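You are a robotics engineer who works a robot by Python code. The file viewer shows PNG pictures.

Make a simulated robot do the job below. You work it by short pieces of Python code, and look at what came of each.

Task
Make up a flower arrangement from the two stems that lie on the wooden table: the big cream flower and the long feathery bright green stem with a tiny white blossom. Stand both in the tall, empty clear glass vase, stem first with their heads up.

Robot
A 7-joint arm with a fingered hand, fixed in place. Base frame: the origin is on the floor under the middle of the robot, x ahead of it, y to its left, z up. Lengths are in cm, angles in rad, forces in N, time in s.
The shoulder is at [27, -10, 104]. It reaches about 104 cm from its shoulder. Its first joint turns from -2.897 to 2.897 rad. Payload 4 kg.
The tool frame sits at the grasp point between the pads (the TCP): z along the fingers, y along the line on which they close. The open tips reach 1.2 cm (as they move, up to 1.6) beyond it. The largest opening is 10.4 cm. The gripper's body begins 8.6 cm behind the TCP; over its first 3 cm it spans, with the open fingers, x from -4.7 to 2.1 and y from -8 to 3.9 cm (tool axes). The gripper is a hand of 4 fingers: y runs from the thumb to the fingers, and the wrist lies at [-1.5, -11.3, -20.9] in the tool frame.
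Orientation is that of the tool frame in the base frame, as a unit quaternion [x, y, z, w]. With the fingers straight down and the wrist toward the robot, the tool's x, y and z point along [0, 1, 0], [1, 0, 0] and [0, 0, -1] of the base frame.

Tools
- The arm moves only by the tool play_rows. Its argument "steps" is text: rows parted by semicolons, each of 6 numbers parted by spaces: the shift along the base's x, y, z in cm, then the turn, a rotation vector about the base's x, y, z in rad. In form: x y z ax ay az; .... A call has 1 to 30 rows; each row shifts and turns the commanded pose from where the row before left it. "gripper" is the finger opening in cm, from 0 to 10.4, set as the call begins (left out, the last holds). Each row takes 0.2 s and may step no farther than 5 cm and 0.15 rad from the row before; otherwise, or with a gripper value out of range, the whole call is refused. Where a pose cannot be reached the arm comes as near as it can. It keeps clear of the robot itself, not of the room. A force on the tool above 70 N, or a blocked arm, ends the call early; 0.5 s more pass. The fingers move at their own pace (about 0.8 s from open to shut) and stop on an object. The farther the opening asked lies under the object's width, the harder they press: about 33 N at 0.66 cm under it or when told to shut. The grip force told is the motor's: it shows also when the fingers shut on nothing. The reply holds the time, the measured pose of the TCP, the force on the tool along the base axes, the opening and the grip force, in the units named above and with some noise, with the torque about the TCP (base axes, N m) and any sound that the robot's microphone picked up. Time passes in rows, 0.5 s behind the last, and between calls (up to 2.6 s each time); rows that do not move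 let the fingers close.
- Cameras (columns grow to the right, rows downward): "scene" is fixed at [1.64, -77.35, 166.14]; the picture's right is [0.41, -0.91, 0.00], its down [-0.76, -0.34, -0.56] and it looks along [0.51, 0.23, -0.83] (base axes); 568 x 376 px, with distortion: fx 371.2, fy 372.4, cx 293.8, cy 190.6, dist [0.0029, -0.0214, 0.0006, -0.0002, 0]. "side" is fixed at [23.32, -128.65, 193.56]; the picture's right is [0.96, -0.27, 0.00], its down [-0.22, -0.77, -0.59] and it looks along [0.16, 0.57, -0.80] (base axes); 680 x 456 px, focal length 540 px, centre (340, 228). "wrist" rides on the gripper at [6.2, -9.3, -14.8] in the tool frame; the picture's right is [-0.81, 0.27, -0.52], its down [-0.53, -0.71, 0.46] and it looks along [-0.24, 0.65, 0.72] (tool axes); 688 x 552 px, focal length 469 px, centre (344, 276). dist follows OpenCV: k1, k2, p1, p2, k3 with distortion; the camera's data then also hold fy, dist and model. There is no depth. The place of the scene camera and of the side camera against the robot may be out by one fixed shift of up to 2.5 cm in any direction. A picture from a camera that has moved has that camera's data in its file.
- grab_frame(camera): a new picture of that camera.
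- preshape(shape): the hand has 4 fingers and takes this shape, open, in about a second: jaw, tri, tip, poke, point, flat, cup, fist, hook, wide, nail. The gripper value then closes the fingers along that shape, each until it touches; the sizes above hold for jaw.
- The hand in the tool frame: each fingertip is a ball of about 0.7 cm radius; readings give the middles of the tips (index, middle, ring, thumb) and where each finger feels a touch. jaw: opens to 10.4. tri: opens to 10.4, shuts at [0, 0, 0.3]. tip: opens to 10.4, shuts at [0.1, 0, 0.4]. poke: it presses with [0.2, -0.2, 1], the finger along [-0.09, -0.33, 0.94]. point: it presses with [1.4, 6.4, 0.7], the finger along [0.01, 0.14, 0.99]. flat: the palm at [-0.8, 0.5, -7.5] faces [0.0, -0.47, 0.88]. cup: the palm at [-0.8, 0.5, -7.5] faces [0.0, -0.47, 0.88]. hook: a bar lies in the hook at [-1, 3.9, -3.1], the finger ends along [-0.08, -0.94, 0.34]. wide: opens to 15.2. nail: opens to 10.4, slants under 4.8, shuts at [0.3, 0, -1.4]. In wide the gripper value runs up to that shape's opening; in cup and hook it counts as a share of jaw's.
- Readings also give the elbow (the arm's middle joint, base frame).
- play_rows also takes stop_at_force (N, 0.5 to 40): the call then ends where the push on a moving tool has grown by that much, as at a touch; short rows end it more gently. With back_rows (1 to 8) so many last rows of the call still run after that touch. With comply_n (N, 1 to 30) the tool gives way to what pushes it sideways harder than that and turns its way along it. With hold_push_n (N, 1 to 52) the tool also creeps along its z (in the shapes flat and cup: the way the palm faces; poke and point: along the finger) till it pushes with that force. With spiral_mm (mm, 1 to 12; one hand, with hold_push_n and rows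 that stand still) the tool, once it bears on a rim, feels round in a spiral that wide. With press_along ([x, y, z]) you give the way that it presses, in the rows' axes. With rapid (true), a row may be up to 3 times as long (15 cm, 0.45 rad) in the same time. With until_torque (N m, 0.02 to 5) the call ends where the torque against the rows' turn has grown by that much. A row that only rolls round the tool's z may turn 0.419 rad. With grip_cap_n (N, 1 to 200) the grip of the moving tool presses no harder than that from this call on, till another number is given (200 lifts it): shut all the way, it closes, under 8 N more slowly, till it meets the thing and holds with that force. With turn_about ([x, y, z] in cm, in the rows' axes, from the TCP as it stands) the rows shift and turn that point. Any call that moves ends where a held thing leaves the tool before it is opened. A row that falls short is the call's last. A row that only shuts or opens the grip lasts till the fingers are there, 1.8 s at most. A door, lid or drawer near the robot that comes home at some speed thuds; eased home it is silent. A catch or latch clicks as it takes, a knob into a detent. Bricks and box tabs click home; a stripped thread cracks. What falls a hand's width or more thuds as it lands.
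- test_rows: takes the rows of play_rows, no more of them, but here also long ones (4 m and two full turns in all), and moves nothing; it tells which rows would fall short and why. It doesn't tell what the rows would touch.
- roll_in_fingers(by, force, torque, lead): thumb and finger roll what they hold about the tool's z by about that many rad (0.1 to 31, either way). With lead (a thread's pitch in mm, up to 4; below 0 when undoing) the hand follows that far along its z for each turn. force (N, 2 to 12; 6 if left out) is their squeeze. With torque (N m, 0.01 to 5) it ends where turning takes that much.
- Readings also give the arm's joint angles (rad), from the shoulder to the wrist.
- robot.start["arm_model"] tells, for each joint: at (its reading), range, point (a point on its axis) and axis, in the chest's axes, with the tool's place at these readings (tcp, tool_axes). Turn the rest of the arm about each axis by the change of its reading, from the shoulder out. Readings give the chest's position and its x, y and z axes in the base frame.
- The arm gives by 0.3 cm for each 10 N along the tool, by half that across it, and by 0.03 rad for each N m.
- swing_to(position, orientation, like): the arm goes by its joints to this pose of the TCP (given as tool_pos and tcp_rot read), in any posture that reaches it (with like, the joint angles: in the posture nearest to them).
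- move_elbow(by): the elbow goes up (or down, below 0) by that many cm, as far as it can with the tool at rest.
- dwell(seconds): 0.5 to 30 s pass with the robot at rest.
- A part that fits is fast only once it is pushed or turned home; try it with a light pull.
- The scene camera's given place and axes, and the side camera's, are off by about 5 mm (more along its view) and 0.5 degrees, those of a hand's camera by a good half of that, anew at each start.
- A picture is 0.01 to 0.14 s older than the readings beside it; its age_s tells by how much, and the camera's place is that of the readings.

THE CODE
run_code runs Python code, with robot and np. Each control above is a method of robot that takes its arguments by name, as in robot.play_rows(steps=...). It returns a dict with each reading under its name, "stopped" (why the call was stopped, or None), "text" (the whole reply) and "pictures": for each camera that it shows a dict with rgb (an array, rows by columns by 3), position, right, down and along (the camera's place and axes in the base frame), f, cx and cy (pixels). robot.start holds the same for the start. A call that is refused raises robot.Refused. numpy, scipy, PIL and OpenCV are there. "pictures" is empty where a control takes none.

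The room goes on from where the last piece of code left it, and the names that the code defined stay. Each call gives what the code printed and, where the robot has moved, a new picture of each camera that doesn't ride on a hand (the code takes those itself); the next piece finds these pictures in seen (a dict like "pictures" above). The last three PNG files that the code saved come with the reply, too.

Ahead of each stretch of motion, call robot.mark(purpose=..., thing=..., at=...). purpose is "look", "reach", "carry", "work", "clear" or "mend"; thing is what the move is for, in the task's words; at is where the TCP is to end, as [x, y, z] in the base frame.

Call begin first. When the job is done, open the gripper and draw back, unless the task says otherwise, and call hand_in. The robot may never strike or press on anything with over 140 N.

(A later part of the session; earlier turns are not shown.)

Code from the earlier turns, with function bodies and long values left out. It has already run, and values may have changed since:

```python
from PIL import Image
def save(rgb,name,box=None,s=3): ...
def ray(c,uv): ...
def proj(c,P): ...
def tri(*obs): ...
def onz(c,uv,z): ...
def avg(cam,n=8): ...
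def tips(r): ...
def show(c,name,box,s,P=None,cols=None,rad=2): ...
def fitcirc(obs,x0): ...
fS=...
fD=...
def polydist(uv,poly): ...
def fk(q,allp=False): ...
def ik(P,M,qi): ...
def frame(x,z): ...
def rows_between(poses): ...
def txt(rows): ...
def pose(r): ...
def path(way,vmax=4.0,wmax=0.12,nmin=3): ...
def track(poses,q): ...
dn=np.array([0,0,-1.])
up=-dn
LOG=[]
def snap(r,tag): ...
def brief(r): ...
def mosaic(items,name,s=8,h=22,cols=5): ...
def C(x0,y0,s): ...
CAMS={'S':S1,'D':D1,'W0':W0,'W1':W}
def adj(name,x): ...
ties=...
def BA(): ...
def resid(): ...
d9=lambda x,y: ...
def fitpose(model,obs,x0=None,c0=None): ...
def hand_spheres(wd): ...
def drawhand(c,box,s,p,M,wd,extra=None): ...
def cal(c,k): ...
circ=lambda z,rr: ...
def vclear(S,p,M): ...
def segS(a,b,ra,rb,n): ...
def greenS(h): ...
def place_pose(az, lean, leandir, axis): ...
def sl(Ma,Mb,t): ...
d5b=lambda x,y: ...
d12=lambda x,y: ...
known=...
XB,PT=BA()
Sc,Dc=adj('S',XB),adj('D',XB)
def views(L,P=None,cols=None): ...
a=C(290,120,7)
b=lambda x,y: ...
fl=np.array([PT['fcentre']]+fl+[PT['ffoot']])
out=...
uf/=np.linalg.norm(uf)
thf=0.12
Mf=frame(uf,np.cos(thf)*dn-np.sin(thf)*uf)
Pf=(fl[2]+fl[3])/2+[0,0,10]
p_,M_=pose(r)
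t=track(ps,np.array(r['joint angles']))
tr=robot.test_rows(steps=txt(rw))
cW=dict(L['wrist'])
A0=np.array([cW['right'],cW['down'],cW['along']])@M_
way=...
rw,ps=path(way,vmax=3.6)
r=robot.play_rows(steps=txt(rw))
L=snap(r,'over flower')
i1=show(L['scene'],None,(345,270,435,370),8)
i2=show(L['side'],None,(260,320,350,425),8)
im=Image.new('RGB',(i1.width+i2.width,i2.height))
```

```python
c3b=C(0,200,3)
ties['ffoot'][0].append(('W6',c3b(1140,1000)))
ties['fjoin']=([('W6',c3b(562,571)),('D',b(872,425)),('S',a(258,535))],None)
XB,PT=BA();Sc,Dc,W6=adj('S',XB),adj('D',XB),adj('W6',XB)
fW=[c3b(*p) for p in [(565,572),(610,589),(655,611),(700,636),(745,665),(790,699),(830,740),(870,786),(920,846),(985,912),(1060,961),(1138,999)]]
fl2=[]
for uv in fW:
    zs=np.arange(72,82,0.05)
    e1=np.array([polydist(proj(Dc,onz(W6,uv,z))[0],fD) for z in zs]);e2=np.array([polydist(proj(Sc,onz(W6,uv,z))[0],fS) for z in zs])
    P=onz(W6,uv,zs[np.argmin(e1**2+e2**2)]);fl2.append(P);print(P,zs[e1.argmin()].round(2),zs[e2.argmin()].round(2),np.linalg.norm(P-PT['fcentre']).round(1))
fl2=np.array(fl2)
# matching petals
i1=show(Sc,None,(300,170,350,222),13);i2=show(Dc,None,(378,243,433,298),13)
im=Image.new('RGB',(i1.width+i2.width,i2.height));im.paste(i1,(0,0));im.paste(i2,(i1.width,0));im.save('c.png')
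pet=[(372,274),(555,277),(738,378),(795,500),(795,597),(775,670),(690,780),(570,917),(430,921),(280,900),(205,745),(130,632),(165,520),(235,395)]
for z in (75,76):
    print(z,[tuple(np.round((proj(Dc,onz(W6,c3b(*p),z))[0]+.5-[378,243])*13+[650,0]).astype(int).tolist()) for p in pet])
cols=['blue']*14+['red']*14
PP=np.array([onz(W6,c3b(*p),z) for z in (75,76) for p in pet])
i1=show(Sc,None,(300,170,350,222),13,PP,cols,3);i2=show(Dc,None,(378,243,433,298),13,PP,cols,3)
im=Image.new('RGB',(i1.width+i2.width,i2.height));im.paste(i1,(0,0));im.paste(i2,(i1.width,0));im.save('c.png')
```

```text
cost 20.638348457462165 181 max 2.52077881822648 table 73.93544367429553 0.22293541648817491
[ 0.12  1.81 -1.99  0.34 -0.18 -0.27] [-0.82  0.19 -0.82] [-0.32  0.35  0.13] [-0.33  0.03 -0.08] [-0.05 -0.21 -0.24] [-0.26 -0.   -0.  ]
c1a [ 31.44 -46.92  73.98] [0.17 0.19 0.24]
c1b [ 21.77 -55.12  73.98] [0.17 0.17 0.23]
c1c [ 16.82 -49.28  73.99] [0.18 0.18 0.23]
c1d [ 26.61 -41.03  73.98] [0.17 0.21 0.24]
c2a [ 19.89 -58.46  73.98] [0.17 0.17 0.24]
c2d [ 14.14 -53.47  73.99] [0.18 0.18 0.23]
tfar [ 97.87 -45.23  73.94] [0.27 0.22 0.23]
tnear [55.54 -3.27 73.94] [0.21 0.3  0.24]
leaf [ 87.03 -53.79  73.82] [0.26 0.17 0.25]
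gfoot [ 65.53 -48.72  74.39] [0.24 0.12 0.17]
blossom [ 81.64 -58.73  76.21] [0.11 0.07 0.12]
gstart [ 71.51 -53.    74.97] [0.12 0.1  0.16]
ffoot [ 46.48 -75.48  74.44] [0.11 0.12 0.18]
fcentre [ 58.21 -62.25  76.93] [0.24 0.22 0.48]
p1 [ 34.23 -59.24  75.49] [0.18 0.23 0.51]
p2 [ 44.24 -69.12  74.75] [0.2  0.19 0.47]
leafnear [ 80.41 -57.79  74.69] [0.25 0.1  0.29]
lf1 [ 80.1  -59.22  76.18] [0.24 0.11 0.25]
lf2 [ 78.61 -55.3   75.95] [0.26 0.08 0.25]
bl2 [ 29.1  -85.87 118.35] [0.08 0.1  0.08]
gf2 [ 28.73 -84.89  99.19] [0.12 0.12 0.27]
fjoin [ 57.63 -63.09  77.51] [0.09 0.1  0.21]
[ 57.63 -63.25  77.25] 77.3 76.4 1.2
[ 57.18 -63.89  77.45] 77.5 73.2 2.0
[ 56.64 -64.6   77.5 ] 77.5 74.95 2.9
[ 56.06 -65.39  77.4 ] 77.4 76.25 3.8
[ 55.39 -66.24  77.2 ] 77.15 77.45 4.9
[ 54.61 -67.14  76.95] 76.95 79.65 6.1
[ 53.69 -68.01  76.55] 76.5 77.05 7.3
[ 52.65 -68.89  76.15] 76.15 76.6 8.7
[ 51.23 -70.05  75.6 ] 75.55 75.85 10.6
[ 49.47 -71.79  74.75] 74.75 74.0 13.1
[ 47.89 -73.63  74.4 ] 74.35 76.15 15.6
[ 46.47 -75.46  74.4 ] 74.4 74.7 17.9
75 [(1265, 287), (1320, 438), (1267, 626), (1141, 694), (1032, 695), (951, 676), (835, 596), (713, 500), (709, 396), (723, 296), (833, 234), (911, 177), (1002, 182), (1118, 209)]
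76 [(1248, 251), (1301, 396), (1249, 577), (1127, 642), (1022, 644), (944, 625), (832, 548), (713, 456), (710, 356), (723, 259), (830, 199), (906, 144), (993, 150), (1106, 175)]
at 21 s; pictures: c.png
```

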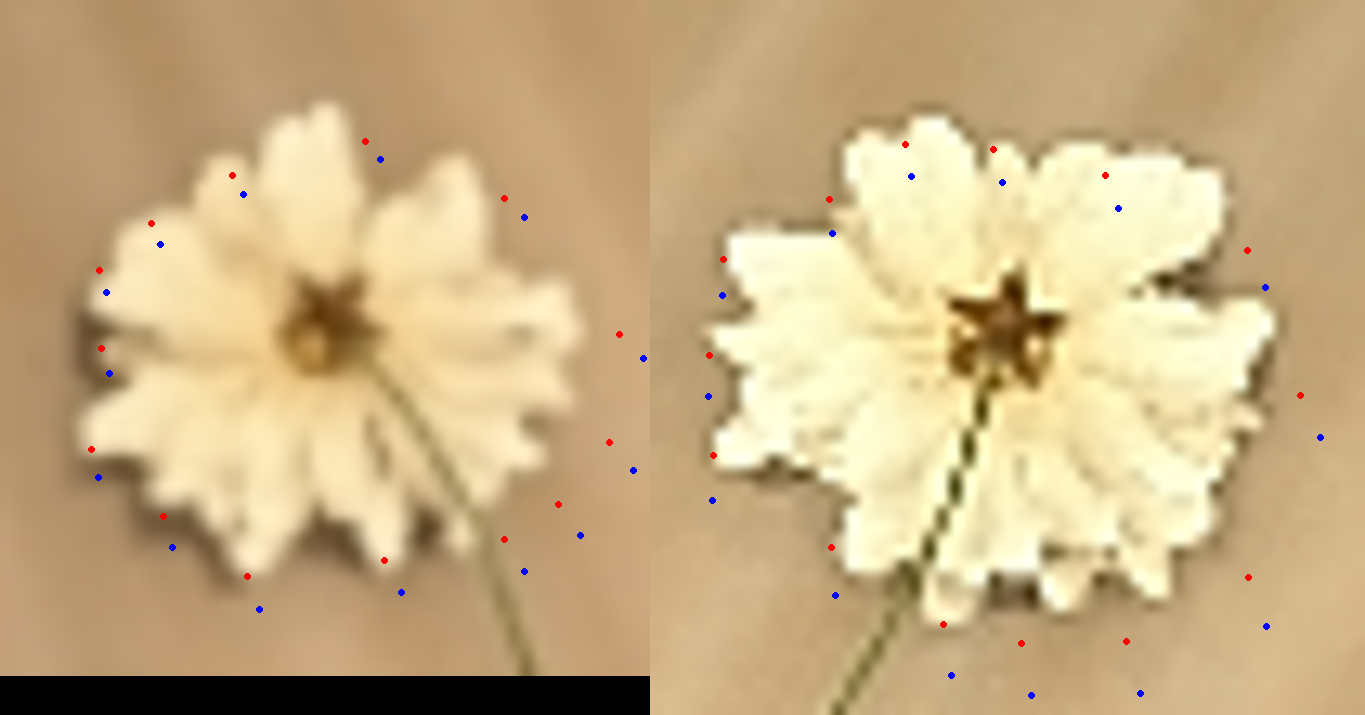

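```python
PET=[]
m13=lambda x,y:C(378,243,13)(x-650,y)
for pw,pd in [((372,274),(1222,180)),((555,277),(1272,308)),((738,378),(1210,525)),((795,500),(1110,535)),((795,597),(1015,568)),((775,670),(940,620)),((690,780),(850,560)),((570,917),(714,455)),((430,921),(708,335)),((280,900),(728,238)),((130,632),(925,115))]:
    P,e=tri((W6,c3b(*pw)),(Dc,m13(*pd)));PET.append(P);print(P,e,np.linalg.norm((P-PT['fcentre'])[:2]).round(1))
PET=np.array(PET)
uf=np.array([0.757,0.653,0]);slope=np.radians(11)
xf=np.cos(slope)*uf+np.sin(slope)*up
Mf=frame(xf,np.cos(slope)*dn+np.sin(slope)*uf)
Sg=fl2[6]-0.15*uf+[0,0,-0.04]
Gf=Sg-0.22*Mf[:,2]
print(Gf);print((PET-Gf)@Mf);print((fl2-Gf)@Mf)
for wd in (0.2,3):
    H=hand_spheres(wd);Pw=Gf+H[:,:3]@Mf.T
    print(wd,(np.linalg.norm(Pw[:,None]-PET[None],axis=2)-H[:,3:]).min(),(Pw[:,2]-H[:,3]).min())
a8=C(345,270,8);b8=lambda x,y:C(260,320,8)(x-720,y)
print('blossom',tri((Sc,a8(305,500)),(Dc,b8(930,365))),'leaf',tri((Sc,a8(520,245)),(Dc,b8(1150,315))),'foot',onz(Dc,b8(1240,566),75))
```

```text
[ 63.09 -60.67  77.85] [0.07, 0.07] 5.1
[ 62.89 -63.74  77.98] [0.11, 0.11] 4.9
[ 60.62 -67.41  77.12] [0.17, 0.17] 5.7
[ 58.17 -67.57  78.  ] [0.11, 0.11] 5.3
[ 56.43 -67.45  77.42] [0.07, 0.07] 5.5
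[ 55.19 -67.44  76.08] [0.03, 0.03] 6.0
[ 53.89 -65.54  75.74] [0.16, 0.16] 5.4
[ 52.23 -62.83  76.01] [0.01, 0.01] 6.0
[ 52.87 -60.52  76.5 ] [0.02, 0.02] 5.6
[ 53.86 -58.55  76.56] [0.04, 0.04] 5.7
[ 58.23 -57.02  76.8 ] [0.24, 0.24] 5.2
[ 53.55 -68.14  76.73]
[[12.1   0.58  1.21]
 [10.    2.77  0.67]
 [ 5.8   4.07  0.73]
 [ 4.04  2.59 -0.51]
 [ 2.72  1.37 -0.18]
 [ 1.54  0.55  0.95]
 [ 1.73 -1.75  1.35]
 [ 2.29 -4.88  1.17]
 [ 4.33 -6.21  1.08]
 [ 6.35 -7.06  1.4 ]
 [10.63 -5.36  1.99]]
[[  6.27  -1.03   0.68]
 [  5.56  -0.84   0.34]
 [  4.72  -0.66   0.13]
 [  3.76  -0.44   0.04]
 [  2.67  -0.23   0.04]
 [  1.47  -0.07   0.06]
 [  0.15   0.     0.21]
 [ -1.26  -0.02   0.34]
 [ -3.16  -0.06   0.53]
 [ -5.75   0.1    0.89]
 [ -8.17   0.46   0.78]
 [-10.4    0.92   0.35]]
0.2 0.40775876980027537 75.4322905741887
3 1.2789544542022961 75.4322905741887
blossom (array([ 24.1 , -85.21,  92.17]), [0.04, 0.04]) leaf (array([ 29.37, -87.57,  97.76]), [0.31, 0.31]) foot [ 31.17 -86.06  75.  ]
at 21 s; pictures: none, as the robot has not moved
```

```python
Gf2=Gf-0.4*np.array([0.757*.96,0.653*.96,0.28])
p_,M_=pose(r)
rw,ps=path([(p_,M_),(Gf2+[0,0,3.5],sl(M_,Mf,0.9)),(Gf2,Mf)],vmax=2.0,wmax=0.08)
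robot.mark(purpose='reach',thing='big cream flower',at=np.round(Gf2,1).tolist())
r=robot.play_rows(steps=txt(rw),gripper=3.0);brief(r);print(Gf2)
L=snap(r,'at flower');CAMS['W7']=L['wrist']
show(adj('W7',XB),'a.png',(60,130,560,552),3,np.r_[fl2,PET,tips(r)],['red']*12+['blue']*11+['yellow']*4,rad=3)
```

```text
time: 23.4
tool_pos: [52.97, -68.37, 76.74]
tcp_rot: [0.932, 0.348, 0.09, -0.034]
contact_force: [0.4, 0.2, -0.7]
torque: [0.0, 0.0, -0.02]
gripper_width: 2.98
grasp_force: 0.1
shape: jaw
fingertips: [[0.65, 2.21, 0.42], [-1.04, 2.19, 0.35], [-2.84, 2.37, 0.17], [-0.02, -2.27, 0.33]]
joint angles: [0.545, 1.33, -1.173, 1.82, -1.026, -1.295, 1.527]
elbow: [60.47, -34.72, 112.48]
joints allow a turn about the tool's z of: [1.047, -5.585]
chest position: [27.16, -0.26, 103.94]
chest axes: [[1.0, -0.0001, -0.0017], [0.0001, 1.0, 0.0022], [0.0017, -0.0022, 1.0]]
[ 53.26 -68.39  76.61]
at 23 s; pictures: scene, side, a.png
```

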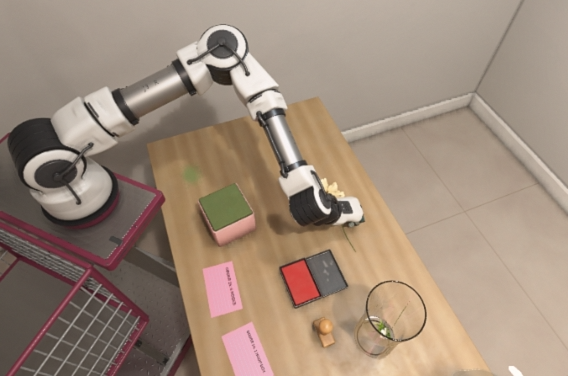

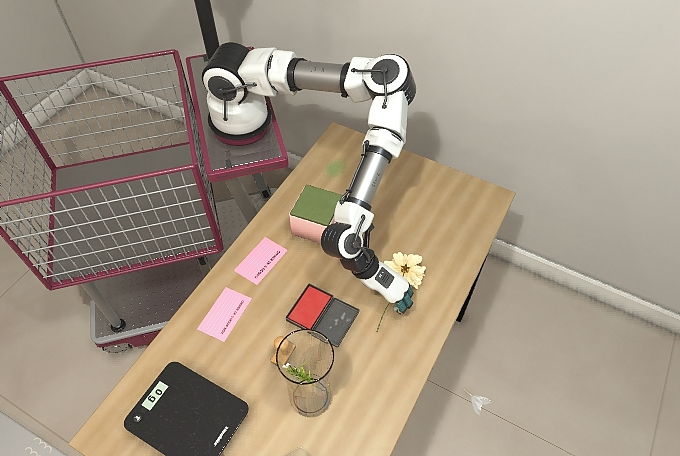

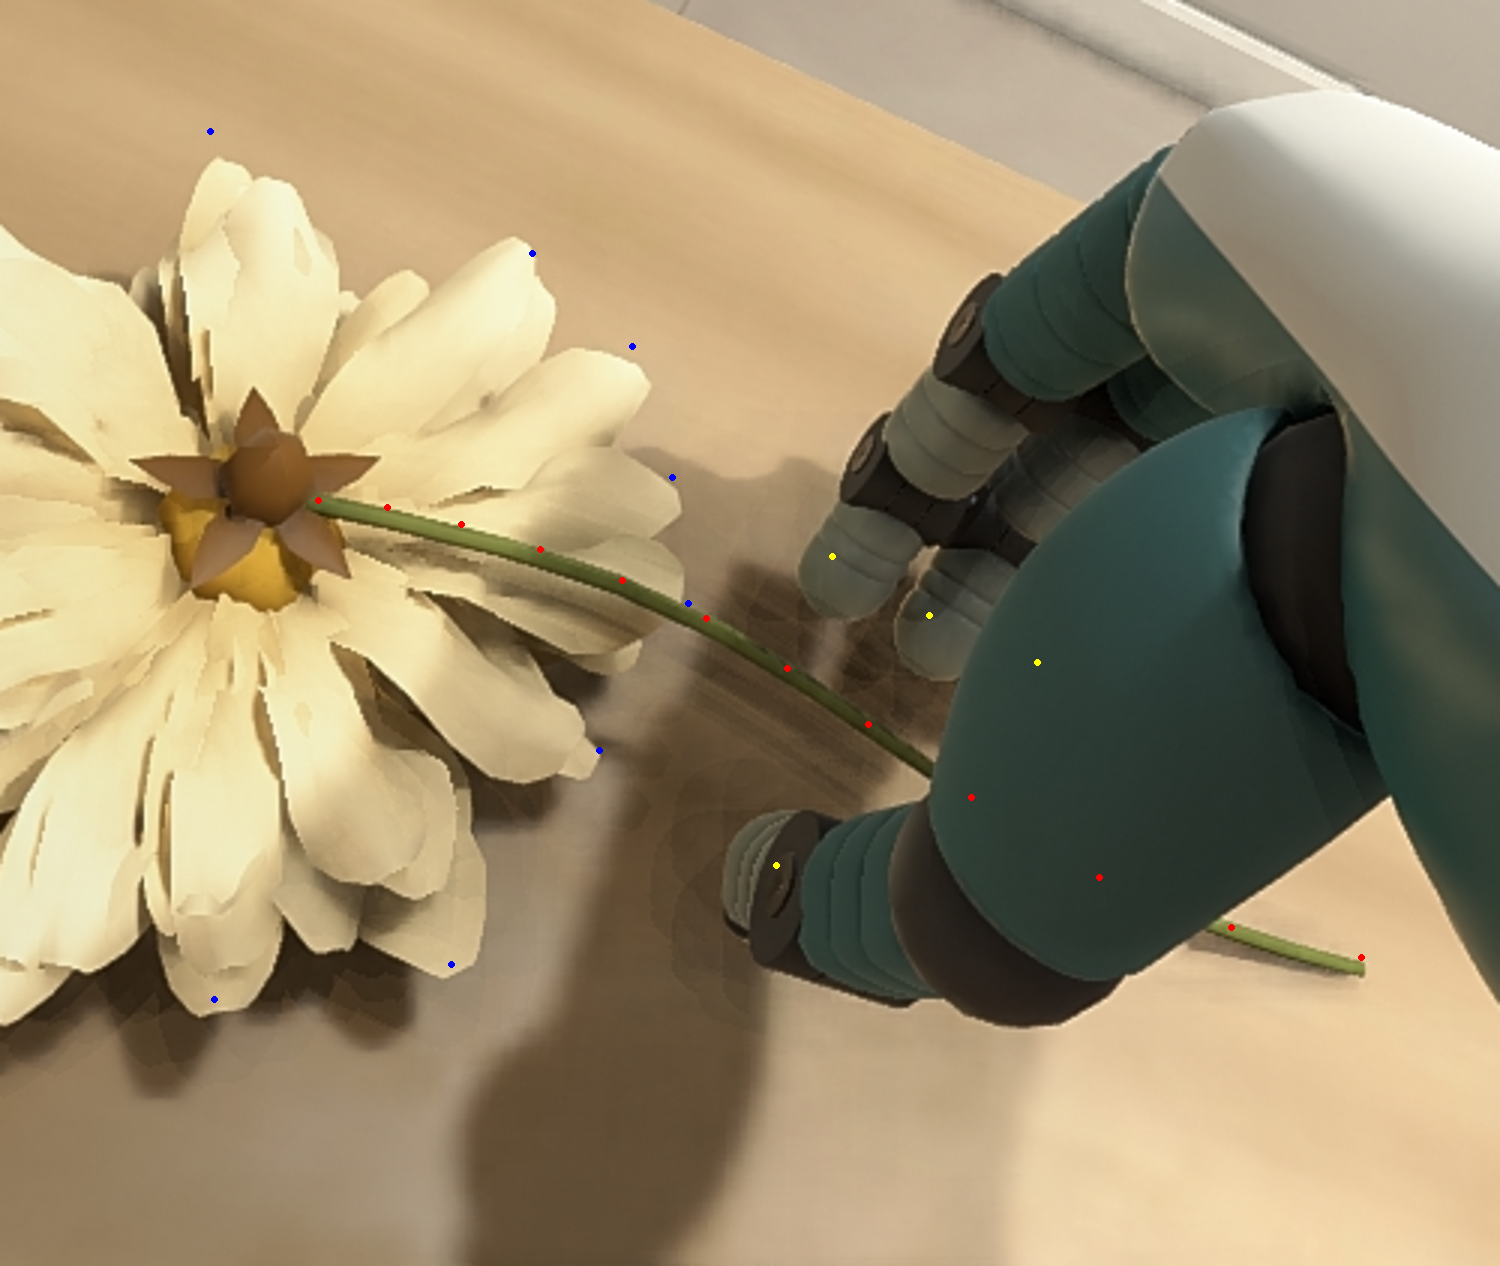

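```python
c7=C(60,130,3);T7=tips(r);T6=tips(LOG[-2]['r'])
known+=[('W7',c7(846,572),T7[0],1.2),('W7',c7(941,634),T7[1],1.2),('W6',c3b(1040,320),T6[0],1.2),('W6',c3b(1136,380),T6[1],1.2)]
ties['ffoot'][0].append(('W7',c7(1365,970)))
ties['sep1']=([('W6',c3b(612,540)),('W7',c7(382,458))],None)
ties['sep2']=([('W6',c3b(574,629)),('W7',c7(350,579))],None)
ties['sep3']=([('W6',c3b(543,473)),('W7',c7(253,385))],None)
ties['pet7']=([('W6',c3b(568,917)),('W7',c7(447,977)),('D',m13(714,455))],None)
XB,PT=BA();Sc,Dc,W6,W7=[adj(k,XB) for k in ('S','D','W6','W7')]
f7=np.array([c7(*p) for p in [(310,502),(387,518),(461,535),(540,556),(622,585),(706,622),(787,672),(868,729),(930,771)]])
p_,M_=pose(r)
for uv in fW[1:8]:
    zs=np.arange(72,82,0.02);e=[polydist(proj(W7,onz(W6,uv,z))[0],f7) for z in zs]
    P=onz(W6,uv,zs[np.argmin(e)]);print(P,M_.T@(P-p_))
for c,uv,P,sg in known[-4:]: print(c,proj(adj(c,XB),P)[0]-uv)
```

```text
cost 33.18329064401364 209 max 3.0422465437683854 table 73.71529655417322 0.20776664467003034
[ 0.17  1.81 -1.66  0.34 -0.18 -0.3 ] [-0.88  0.32 -0.82] [-0.32  0.34  0.16] [-0.45  0.07 -0.06] [-0.16 -0.39 -0.16] [-0.43 -0.06  0.01]
c1a [ 31.42 -46.88  73.76] [0.16 0.18 0.22]
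c1b [ 21.72 -55.11  73.76] [0.16 0.16 0.21]
c1c [ 16.75 -49.24  73.77] [0.17 0.17 0.21]
c1d [ 26.58 -40.96  73.76] [0.16 0.2  0.22]
c2a [ 19.83 -58.46  73.77] [0.16 0.16 0.22]
c2d [ 14.06 -53.44  73.77] [0.18 0.17 0.22]
tfar [ 98.04 -45.22  73.72] [0.26 0.21 0.22]
tnear [55.57 -3.13 73.72] [0.2  0.28 0.22]
leaf [ 87.11 -53.79  73.63] [0.21 0.17 0.23]
gfoot [ 65.61 -48.82  74.29] [0.24 0.11 0.16]
blossom [ 81.72 -58.85  76.14] [0.1  0.06 0.12]
gstart [ 71.57 -53.07  74.86] [0.12 0.1  0.15]
ffoot [ 46.5  -75.52  74.2 ] [0.08 0.11 0.16]
fcentre [ 58.27 -62.29  76.79] [0.24 0.22 0.48]
p1 [ 34.22 -59.26  75.33] [0.18 0.23 0.51]
p2 [ 44.26 -69.18  74.61] [0.19 0.19 0.48]
leafnear [ 80.51 -57.91  74.64] [0.23 0.09 0.27]
lf1 [ 80.19 -59.34  76.11] [0.23 0.1  0.23]
lf2 [ 78.7  -55.42  75.88] [0.24 0.07 0.24]
bl2 [ 29.13 -85.95 118.49] [0.08 0.1  0.08]
gf2 [ 28.72 -84.98  99.24] [0.12 0.12 0.27]
fjoin [ 57.77 -63.09  77.27] [0.09 0.09 0.2 ]
sep1 [ 58.19 -64.16  77.13] [0.12 0.13 0.25]
sep2 [ 56.82 -63.26  76.97] [0.11 0.12 0.25]
sep3 [ 59.5  -63.04  77.37] [0.12 0.12 0.23]
pet7 [ 52.35 -62.77  75.74] [0.07 0.09 0.21]
[ 57.35 -63.96  77.1 ] [ 6.16 -0.46  0.84]
[ 56.81 -64.68  77.14] [ 5.3  -0.27  0.63]
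[ 56.21 -65.37  77.24] [ 4.42 -0.14  0.35]
[ 55.52 -66.14  77.2 ] [ 3.42 -0.01  0.2 ]
[ 54.74 -66.97  77.06] [2.28 0.1  0.12]
[ 53.84 -67.74  76.82] [1.06 0.09 0.13]
[ 52.8  -68.68  76.3 ] [-0.42  0.12  0.37]
W7 [-1.75 -2.25]
W7 [-0.74 -3.27]
W6 [-0.95 -0.81]
W6 [-0.78 -0.1 ]
at 23 s; pictures: none, as the robot has not moved
```

```python
d=M_@np.array([0,0.12,0.17])
robot.mark(purpose='reach',thing='big cream flower',at=np.round(p_+d,1).tolist())
r=robot.play_rows(steps=txt([np.r_[d,0,0,0]]+[np.zeros(6)]*6),gripper=0,grip_cap_n=12);brief(r)
L=snap(r,'flower gripped');CAMS['W8']=L['wrist']
show(adj('W8',XB),'a.png',(60,130,560,552),3,np.r_[fl2,tips(r)],['red']*12+['yellow']*4,rad=3)
```

```text
time: 25.3
tool_pos: [53.17, -68.44, 76.6]
tcp_rot: [0.932, 0.348, 0.09, -0.034]
contact_force: [-0.2, 0.0, -0.4]
mean force: [0.14, 0.17, 0.22]
torque: [0.01, -0.01, -0.01]
gripper_width: 0.01
grasp_force: 11.6
shape: jaw
fingertips: [[0.67, 0.59, 0.31], [-1.13, 0.14, 0.43], [-2.84, 0.03, 0.17], [0.06, -0.31, 0.19]]
joint angles: [0.543, 1.332, -1.171, 1.819, -1.025, -1.292, 1.529]
elbow: [60.57, -34.65, 112.66]
joints allow a turn about the tool's z of: [1.047, -5.585]
chest position: [27.16, -0.26, 103.94]
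chest axes: [[1.0, 0.0, -0.0017], [0.0, 1.0, 0.0022], [0.0017, -0.0022, 1.0]]
at 25 s; pictures: scene, side, a.png
```

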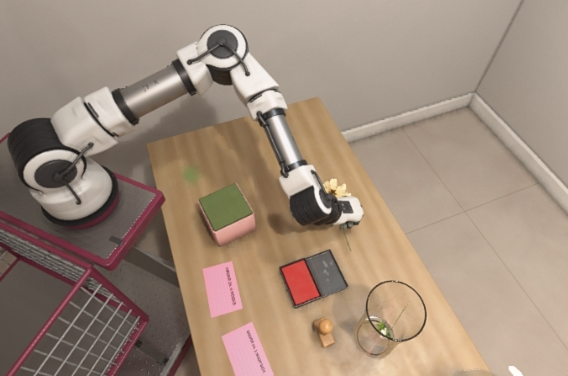

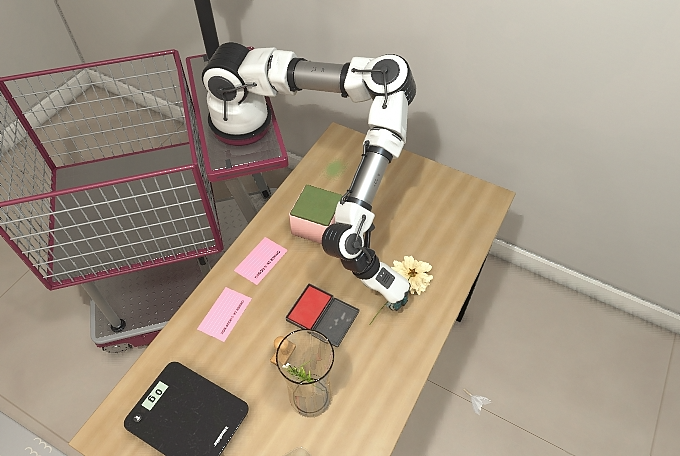

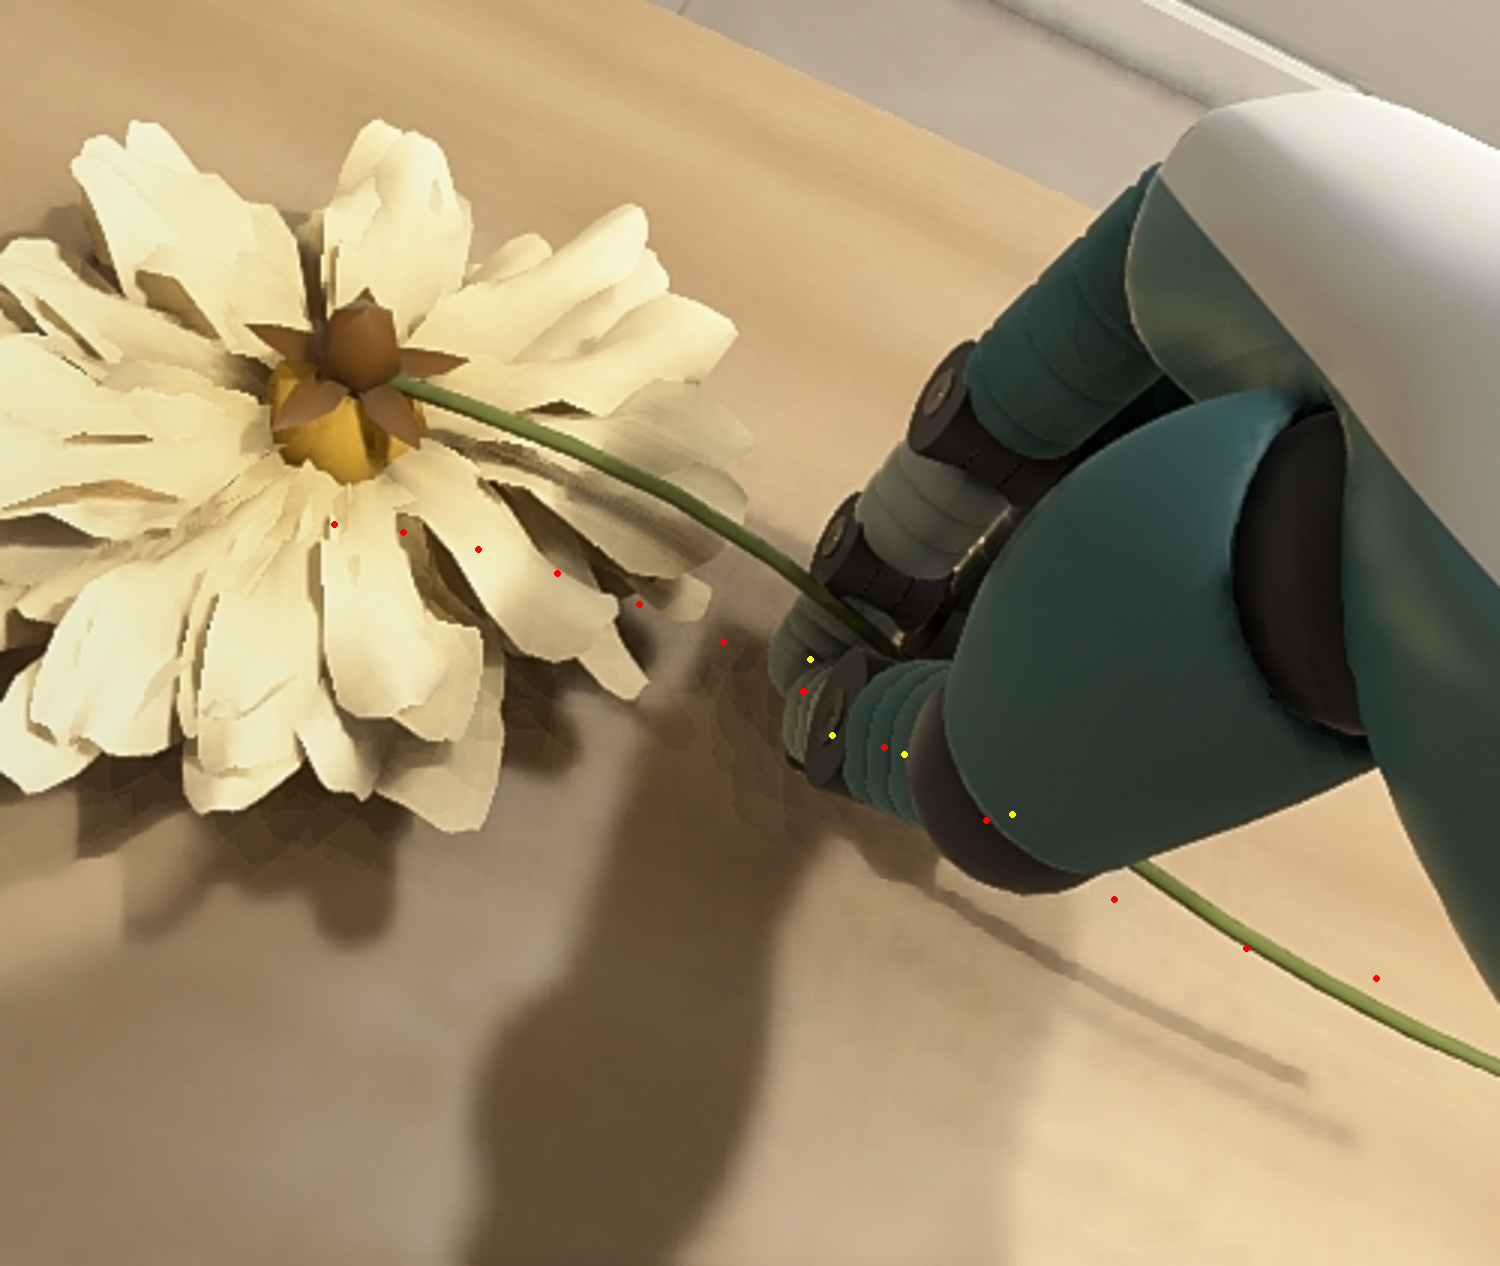

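```python
W8=adj('W8',XB);p_,M_=pose(r)
fl3=[]
for uv in fW:
    zs=np.arange(72,82,0.05)
    e1=np.array([polydist(proj(Dc,onz(W6,uv,z))[0],fD) for z in zs]);fl3.append(onz(W6,uv,zs[np.argmin(e1)]))
fl3=np.array(fl3);print(fl3)
i1=show(L['scene'],None,(315,165,385,260),8);i2=show(L['side'],None,(360,245,445,340),8)
im=Image.new('RGB',(i1.width+i2.width,i2.height));im.paste(i1,(0,0));im.paste(i2,(i1.width,0));im.save('c.png')
show(W8,'a.png',(400,330,688,552),4)
show(W8,'b.png',(290,260,420,420),8)
```

```text
[[ 57.8  -63.25  77.05]
 [ 57.31 -63.8   77.45]
 [ 56.78 -64.53  77.45]
 [ 56.2  -65.34  77.3 ]
 [ 55.53 -66.2   77.1 ]
 [ 54.75 -67.12  76.8 ]
 [ 53.82 -68.02  76.35]
 [ 52.78 -68.87  76.  ]
 [ 51.35 -70.06  75.4 ]
 [ 49.58 -71.77  74.6 ]
 [ 47.98 -73.65  74.2 ]
 [ 46.54 -75.52  74.15]]
at 25 s; pictures: c.png, a.png, b.png
```

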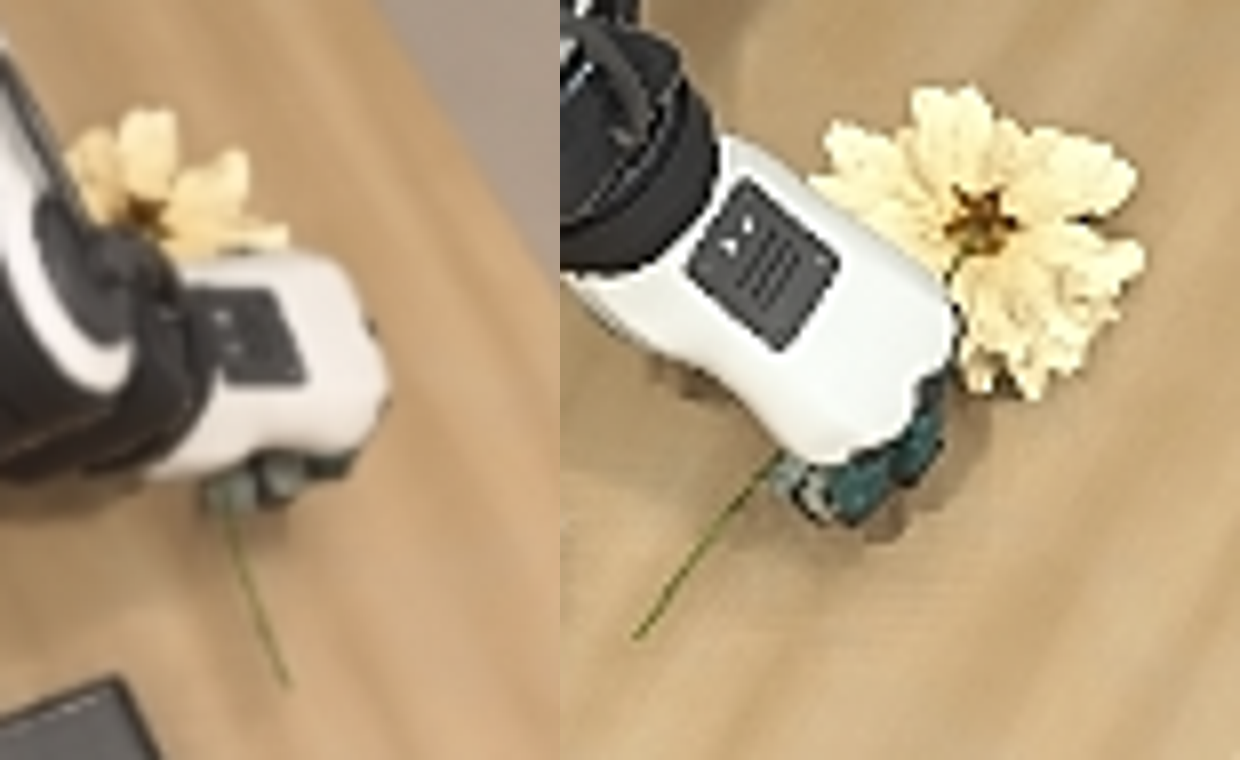

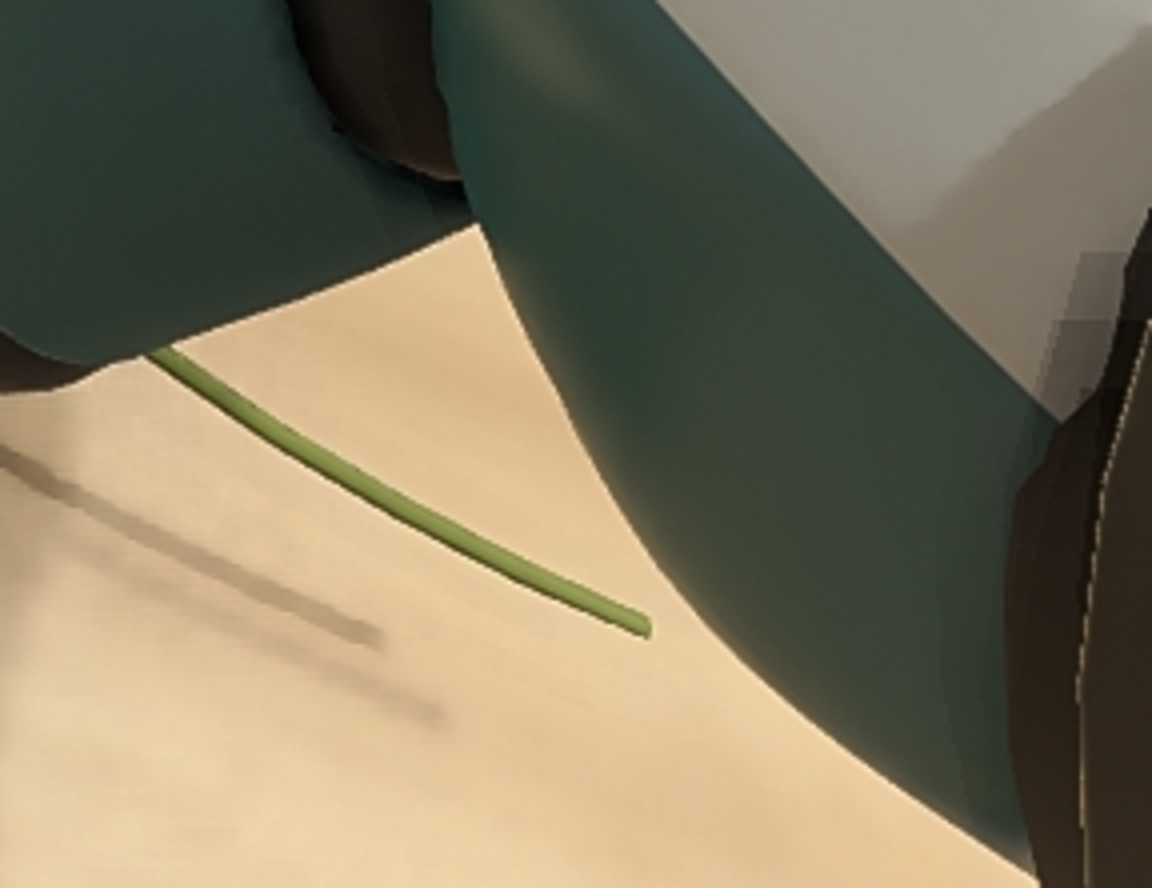

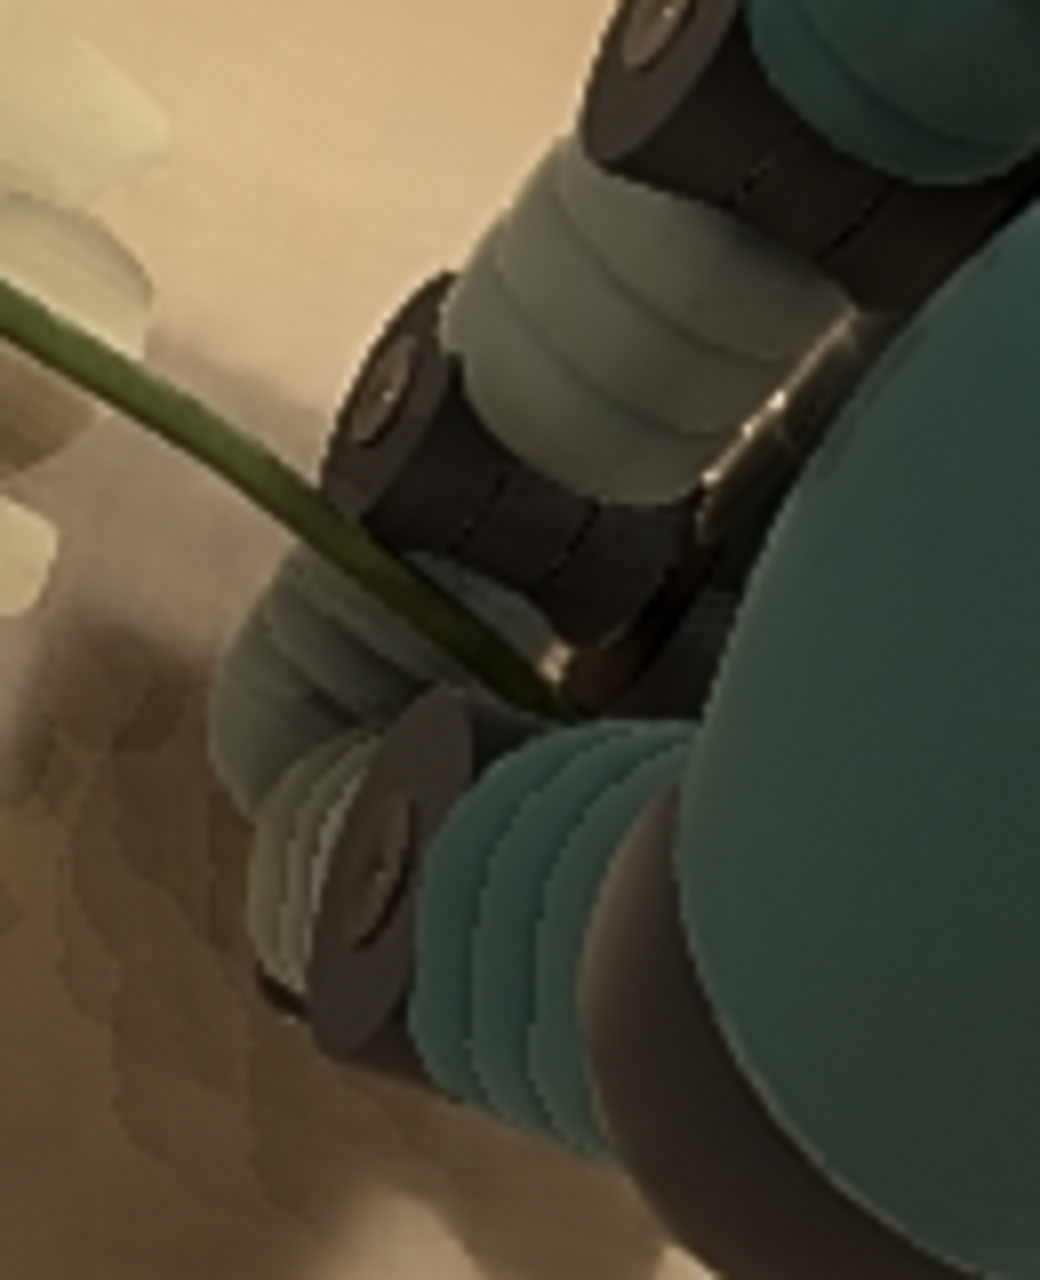

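```python
FM={k:PT[k].copy() for k in ['ffoot','sep1','sep2','sep3','pet7','fjoin']}
for i,P in enumerate(fl3): FM['s%d'%i]=P
for i,P in enumerate(PET): FM['p%d'%i]=P+[0.08,0,-0.2]
FM['centre']=PT['fcentre'].copy()
obs=[('ffoot',W8,C(400,330,4)(650,628),1.5),('ffoot',Dc,C(360,245,8)(634-560,641),.6),('ffoot',Sc,C(315,165,8)(289,689),.6),('sep1',W8,c7(471,359),1.5),('sep2',W8,c7(420,451),1.5),('sep3',W8,c7(366,286),1.5),('pet7',W8,c7(472,831),3),('centre',Dc,C(360,245,8)(980-560,222),.8)]
now,xx=fitpose(FM,obs);print(xx,np.degrees(xx[3:]))
for k in now: print(k,now[k],M_.T@(now[k]-p_))
show(W8,'a.png',(60,130,620,552),2.5,np.array(list(now.values())),rad=3)
```

```text
res [-0.69 -0.53  0.49 -1.8  -0.08 -1.24  0.8   0.95  1.42  0.15  0.23  0.
 -1.17  0.22 -0.48 -2.04]
[ 0.62 -0.82  1.06  0.06  0.21 -0.19] [  3.65  12.13 -11.01]
ffoot [ 45.09 -74.35  76.78] [-9.75 -0.83 -2.09]
sep1 [ 59.13 -65.59  77.62] [6.44 1.76 0.22]
sep2 [ 57.97 -64.45  77.79] [6.35 0.13 0.03]
sep3 [ 60.66 -64.77  77.61] [8.11 2.13 0.55]
pet7 [ 53.52 -63.06  77.57] [ 3.91 -3.84 -0.23]
fjoin [ 58.97 -64.49  77.89] [7.09 0.82 0.07]
s0 [ 58.92 -64.62  77.66] [6.92 0.89 0.27]
s1 [ 58.42 -65.11  78.13] [ 6.33  0.93 -0.33]
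s2 [ 57.78 -65.73  78.21] [ 5.47  0.97 -0.58]
s3 [ 57.03 -66.41  78.16] [ 4.46  0.99 -0.72]
s4 [ 56.18 -67.11  78.07] [ 3.37  0.96 -0.84]
s5 [ 55.18 -67.84  77.91] [ 2.13  0.86 -0.92]
s6 [ 54.03 -68.52  77.63] [ 0.78  0.62 -0.89]
s7 [ 52.79 -69.13  77.47] [-0.56  0.27 -1.  ]
s8 [ 51.06 -69.99  77.14] [-2.46 -0.21 -1.03]
s9 [ 48.86 -71.27  76.67] [-5.   -0.69 -1.05]
s10 [ 46.88 -72.78  76.54] [-7.47 -0.84 -1.4 ]
s11 [ 45.12 -74.36  76.72] [-9.75 -0.81 -2.03]
p0 [ 64.7  -63.14  77.2 ] [12.08  3.55  1.74]
p1 [ 63.93 -66.11  77.24] [9.6  5.3  1.22]
p2 [ 60.86 -69.22  76.73] [5.23 5.63 0.88]
p3 [ 58.66 -69.01  78.11] [ 3.99  4.03 -0.76]
p4 [ 56.9  -68.53  77.92] [ 2.96  2.51 -0.77]
p5 [ 55.44 -68.18  76.88] [1.9  1.29 0.08]
p6 [ 54.49 -66.05  76.91] [ 2.58 -0.94  0.19]
p7 [ 53.48 -63.11  77.65] [ 3.86 -3.82 -0.31]
p8 [ 54.65 -61.01  78.08] [ 6.16 -4.64 -0.3 ]
p9 [ 56.01 -59.26  78.01] [ 8.28 -5.07  0.18]
p10 [ 60.55 -58.58  77.38] [11.96 -2.61  1.54]
centre [ 59.51 -63.75  77.35] [7.86 0.62 0.77]
at 25 s; pictures: a.png
```

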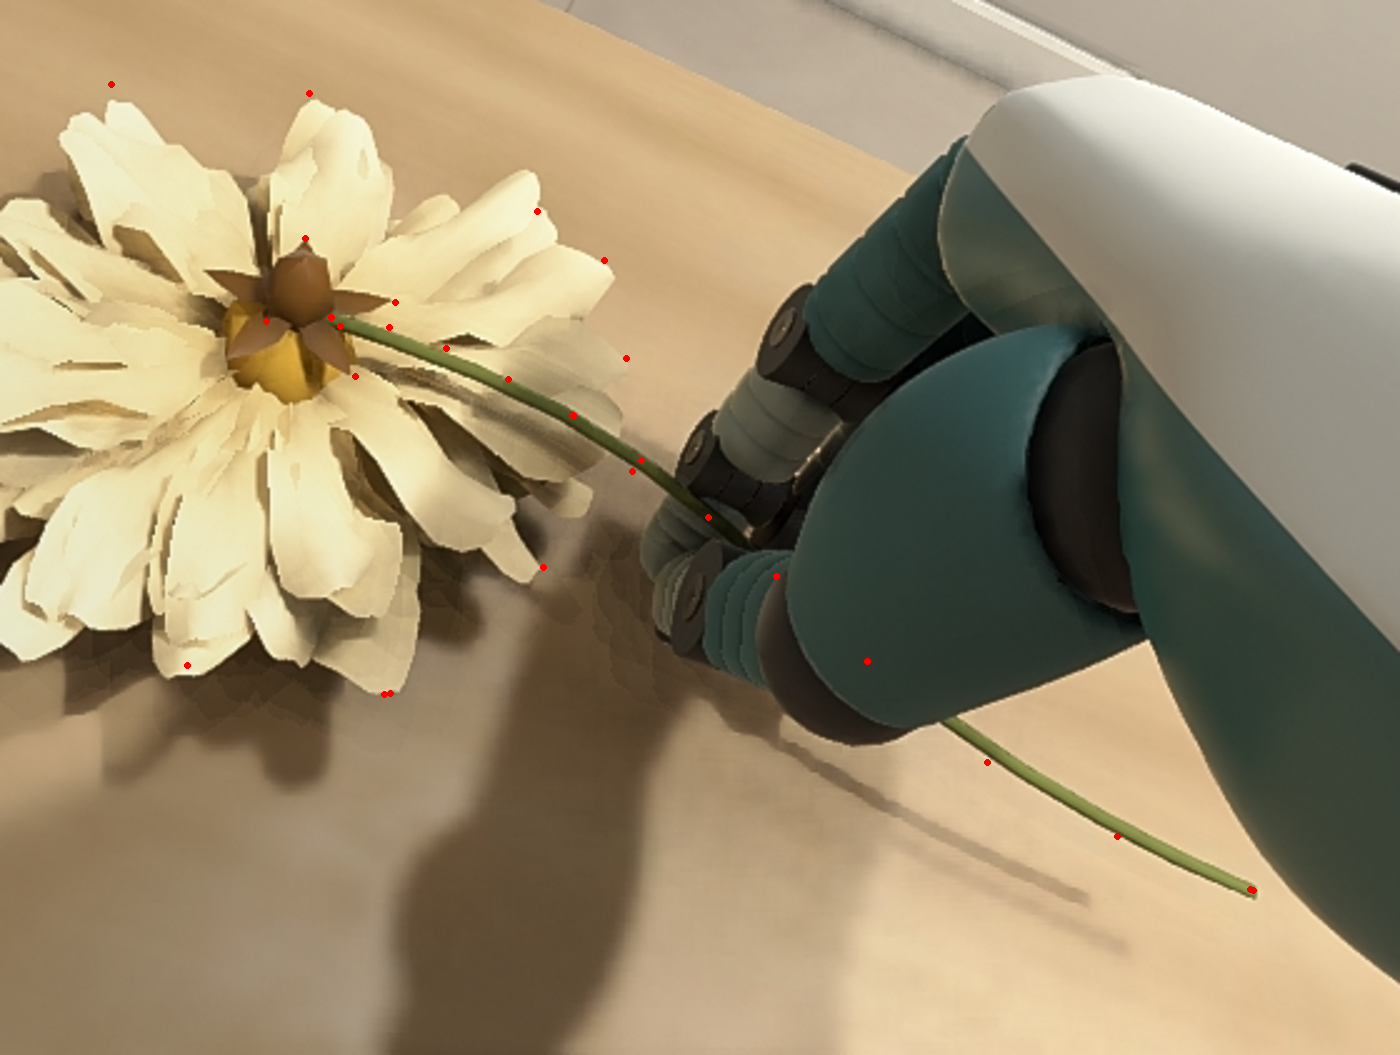

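```python
robot.mark(purpose='mend',thing='big cream flower',at=np.round(p_,1).tolist())
r=robot.preshape(shape='wide');brief(r)
L=snap(r,'wide');CAMS['W9']=L['wrist'];W9=adj('W9',XB)
show(W9,'a.png',(0,100,620,552),2.4,tips(r),rad=3)
i1=show(L['scene'],None,(295,165,385,260),8);i2=show(L['side'],None,(355,240,445,340),8)
im=Image.new('RGB',(i1.width+i2.width,i2.height));im.paste(i1,(0,0));im.paste(i2,(i1.width,0));im.save('c.png')
```

```text
time: 26.4
tool_pos: [53.17, -68.45, 76.61]
tcp_rot: [0.932, 0.348, 0.09, -0.034]
contact_force: [0.7, -0.5, 0.3]
torque: [-0.01, -0.04, -0.03]
gripper_width: 14.54
grasp_force: 0.0
shape: wide
fingertips: [[0.53, 8.06, -1.3], [-1.05, 7.86, -0.92], [-2.82, 7.77, -1.17], [-0.17, -7.98, -1.06]]
joint angles: [0.543, 1.33, -1.171, 1.819, -1.025, -1.292, 1.529]
elbow: [60.57, -34.65, 112.66]
chest position: [27.16, -0.26, 103.94]
chest axes: [[1.0, 0.0, -0.0017], [0.0, 1.0, 0.0022], [0.0017, -0.0022, 1.0]]
at 26 s; pictures: scene, side, a.png, c.png
```

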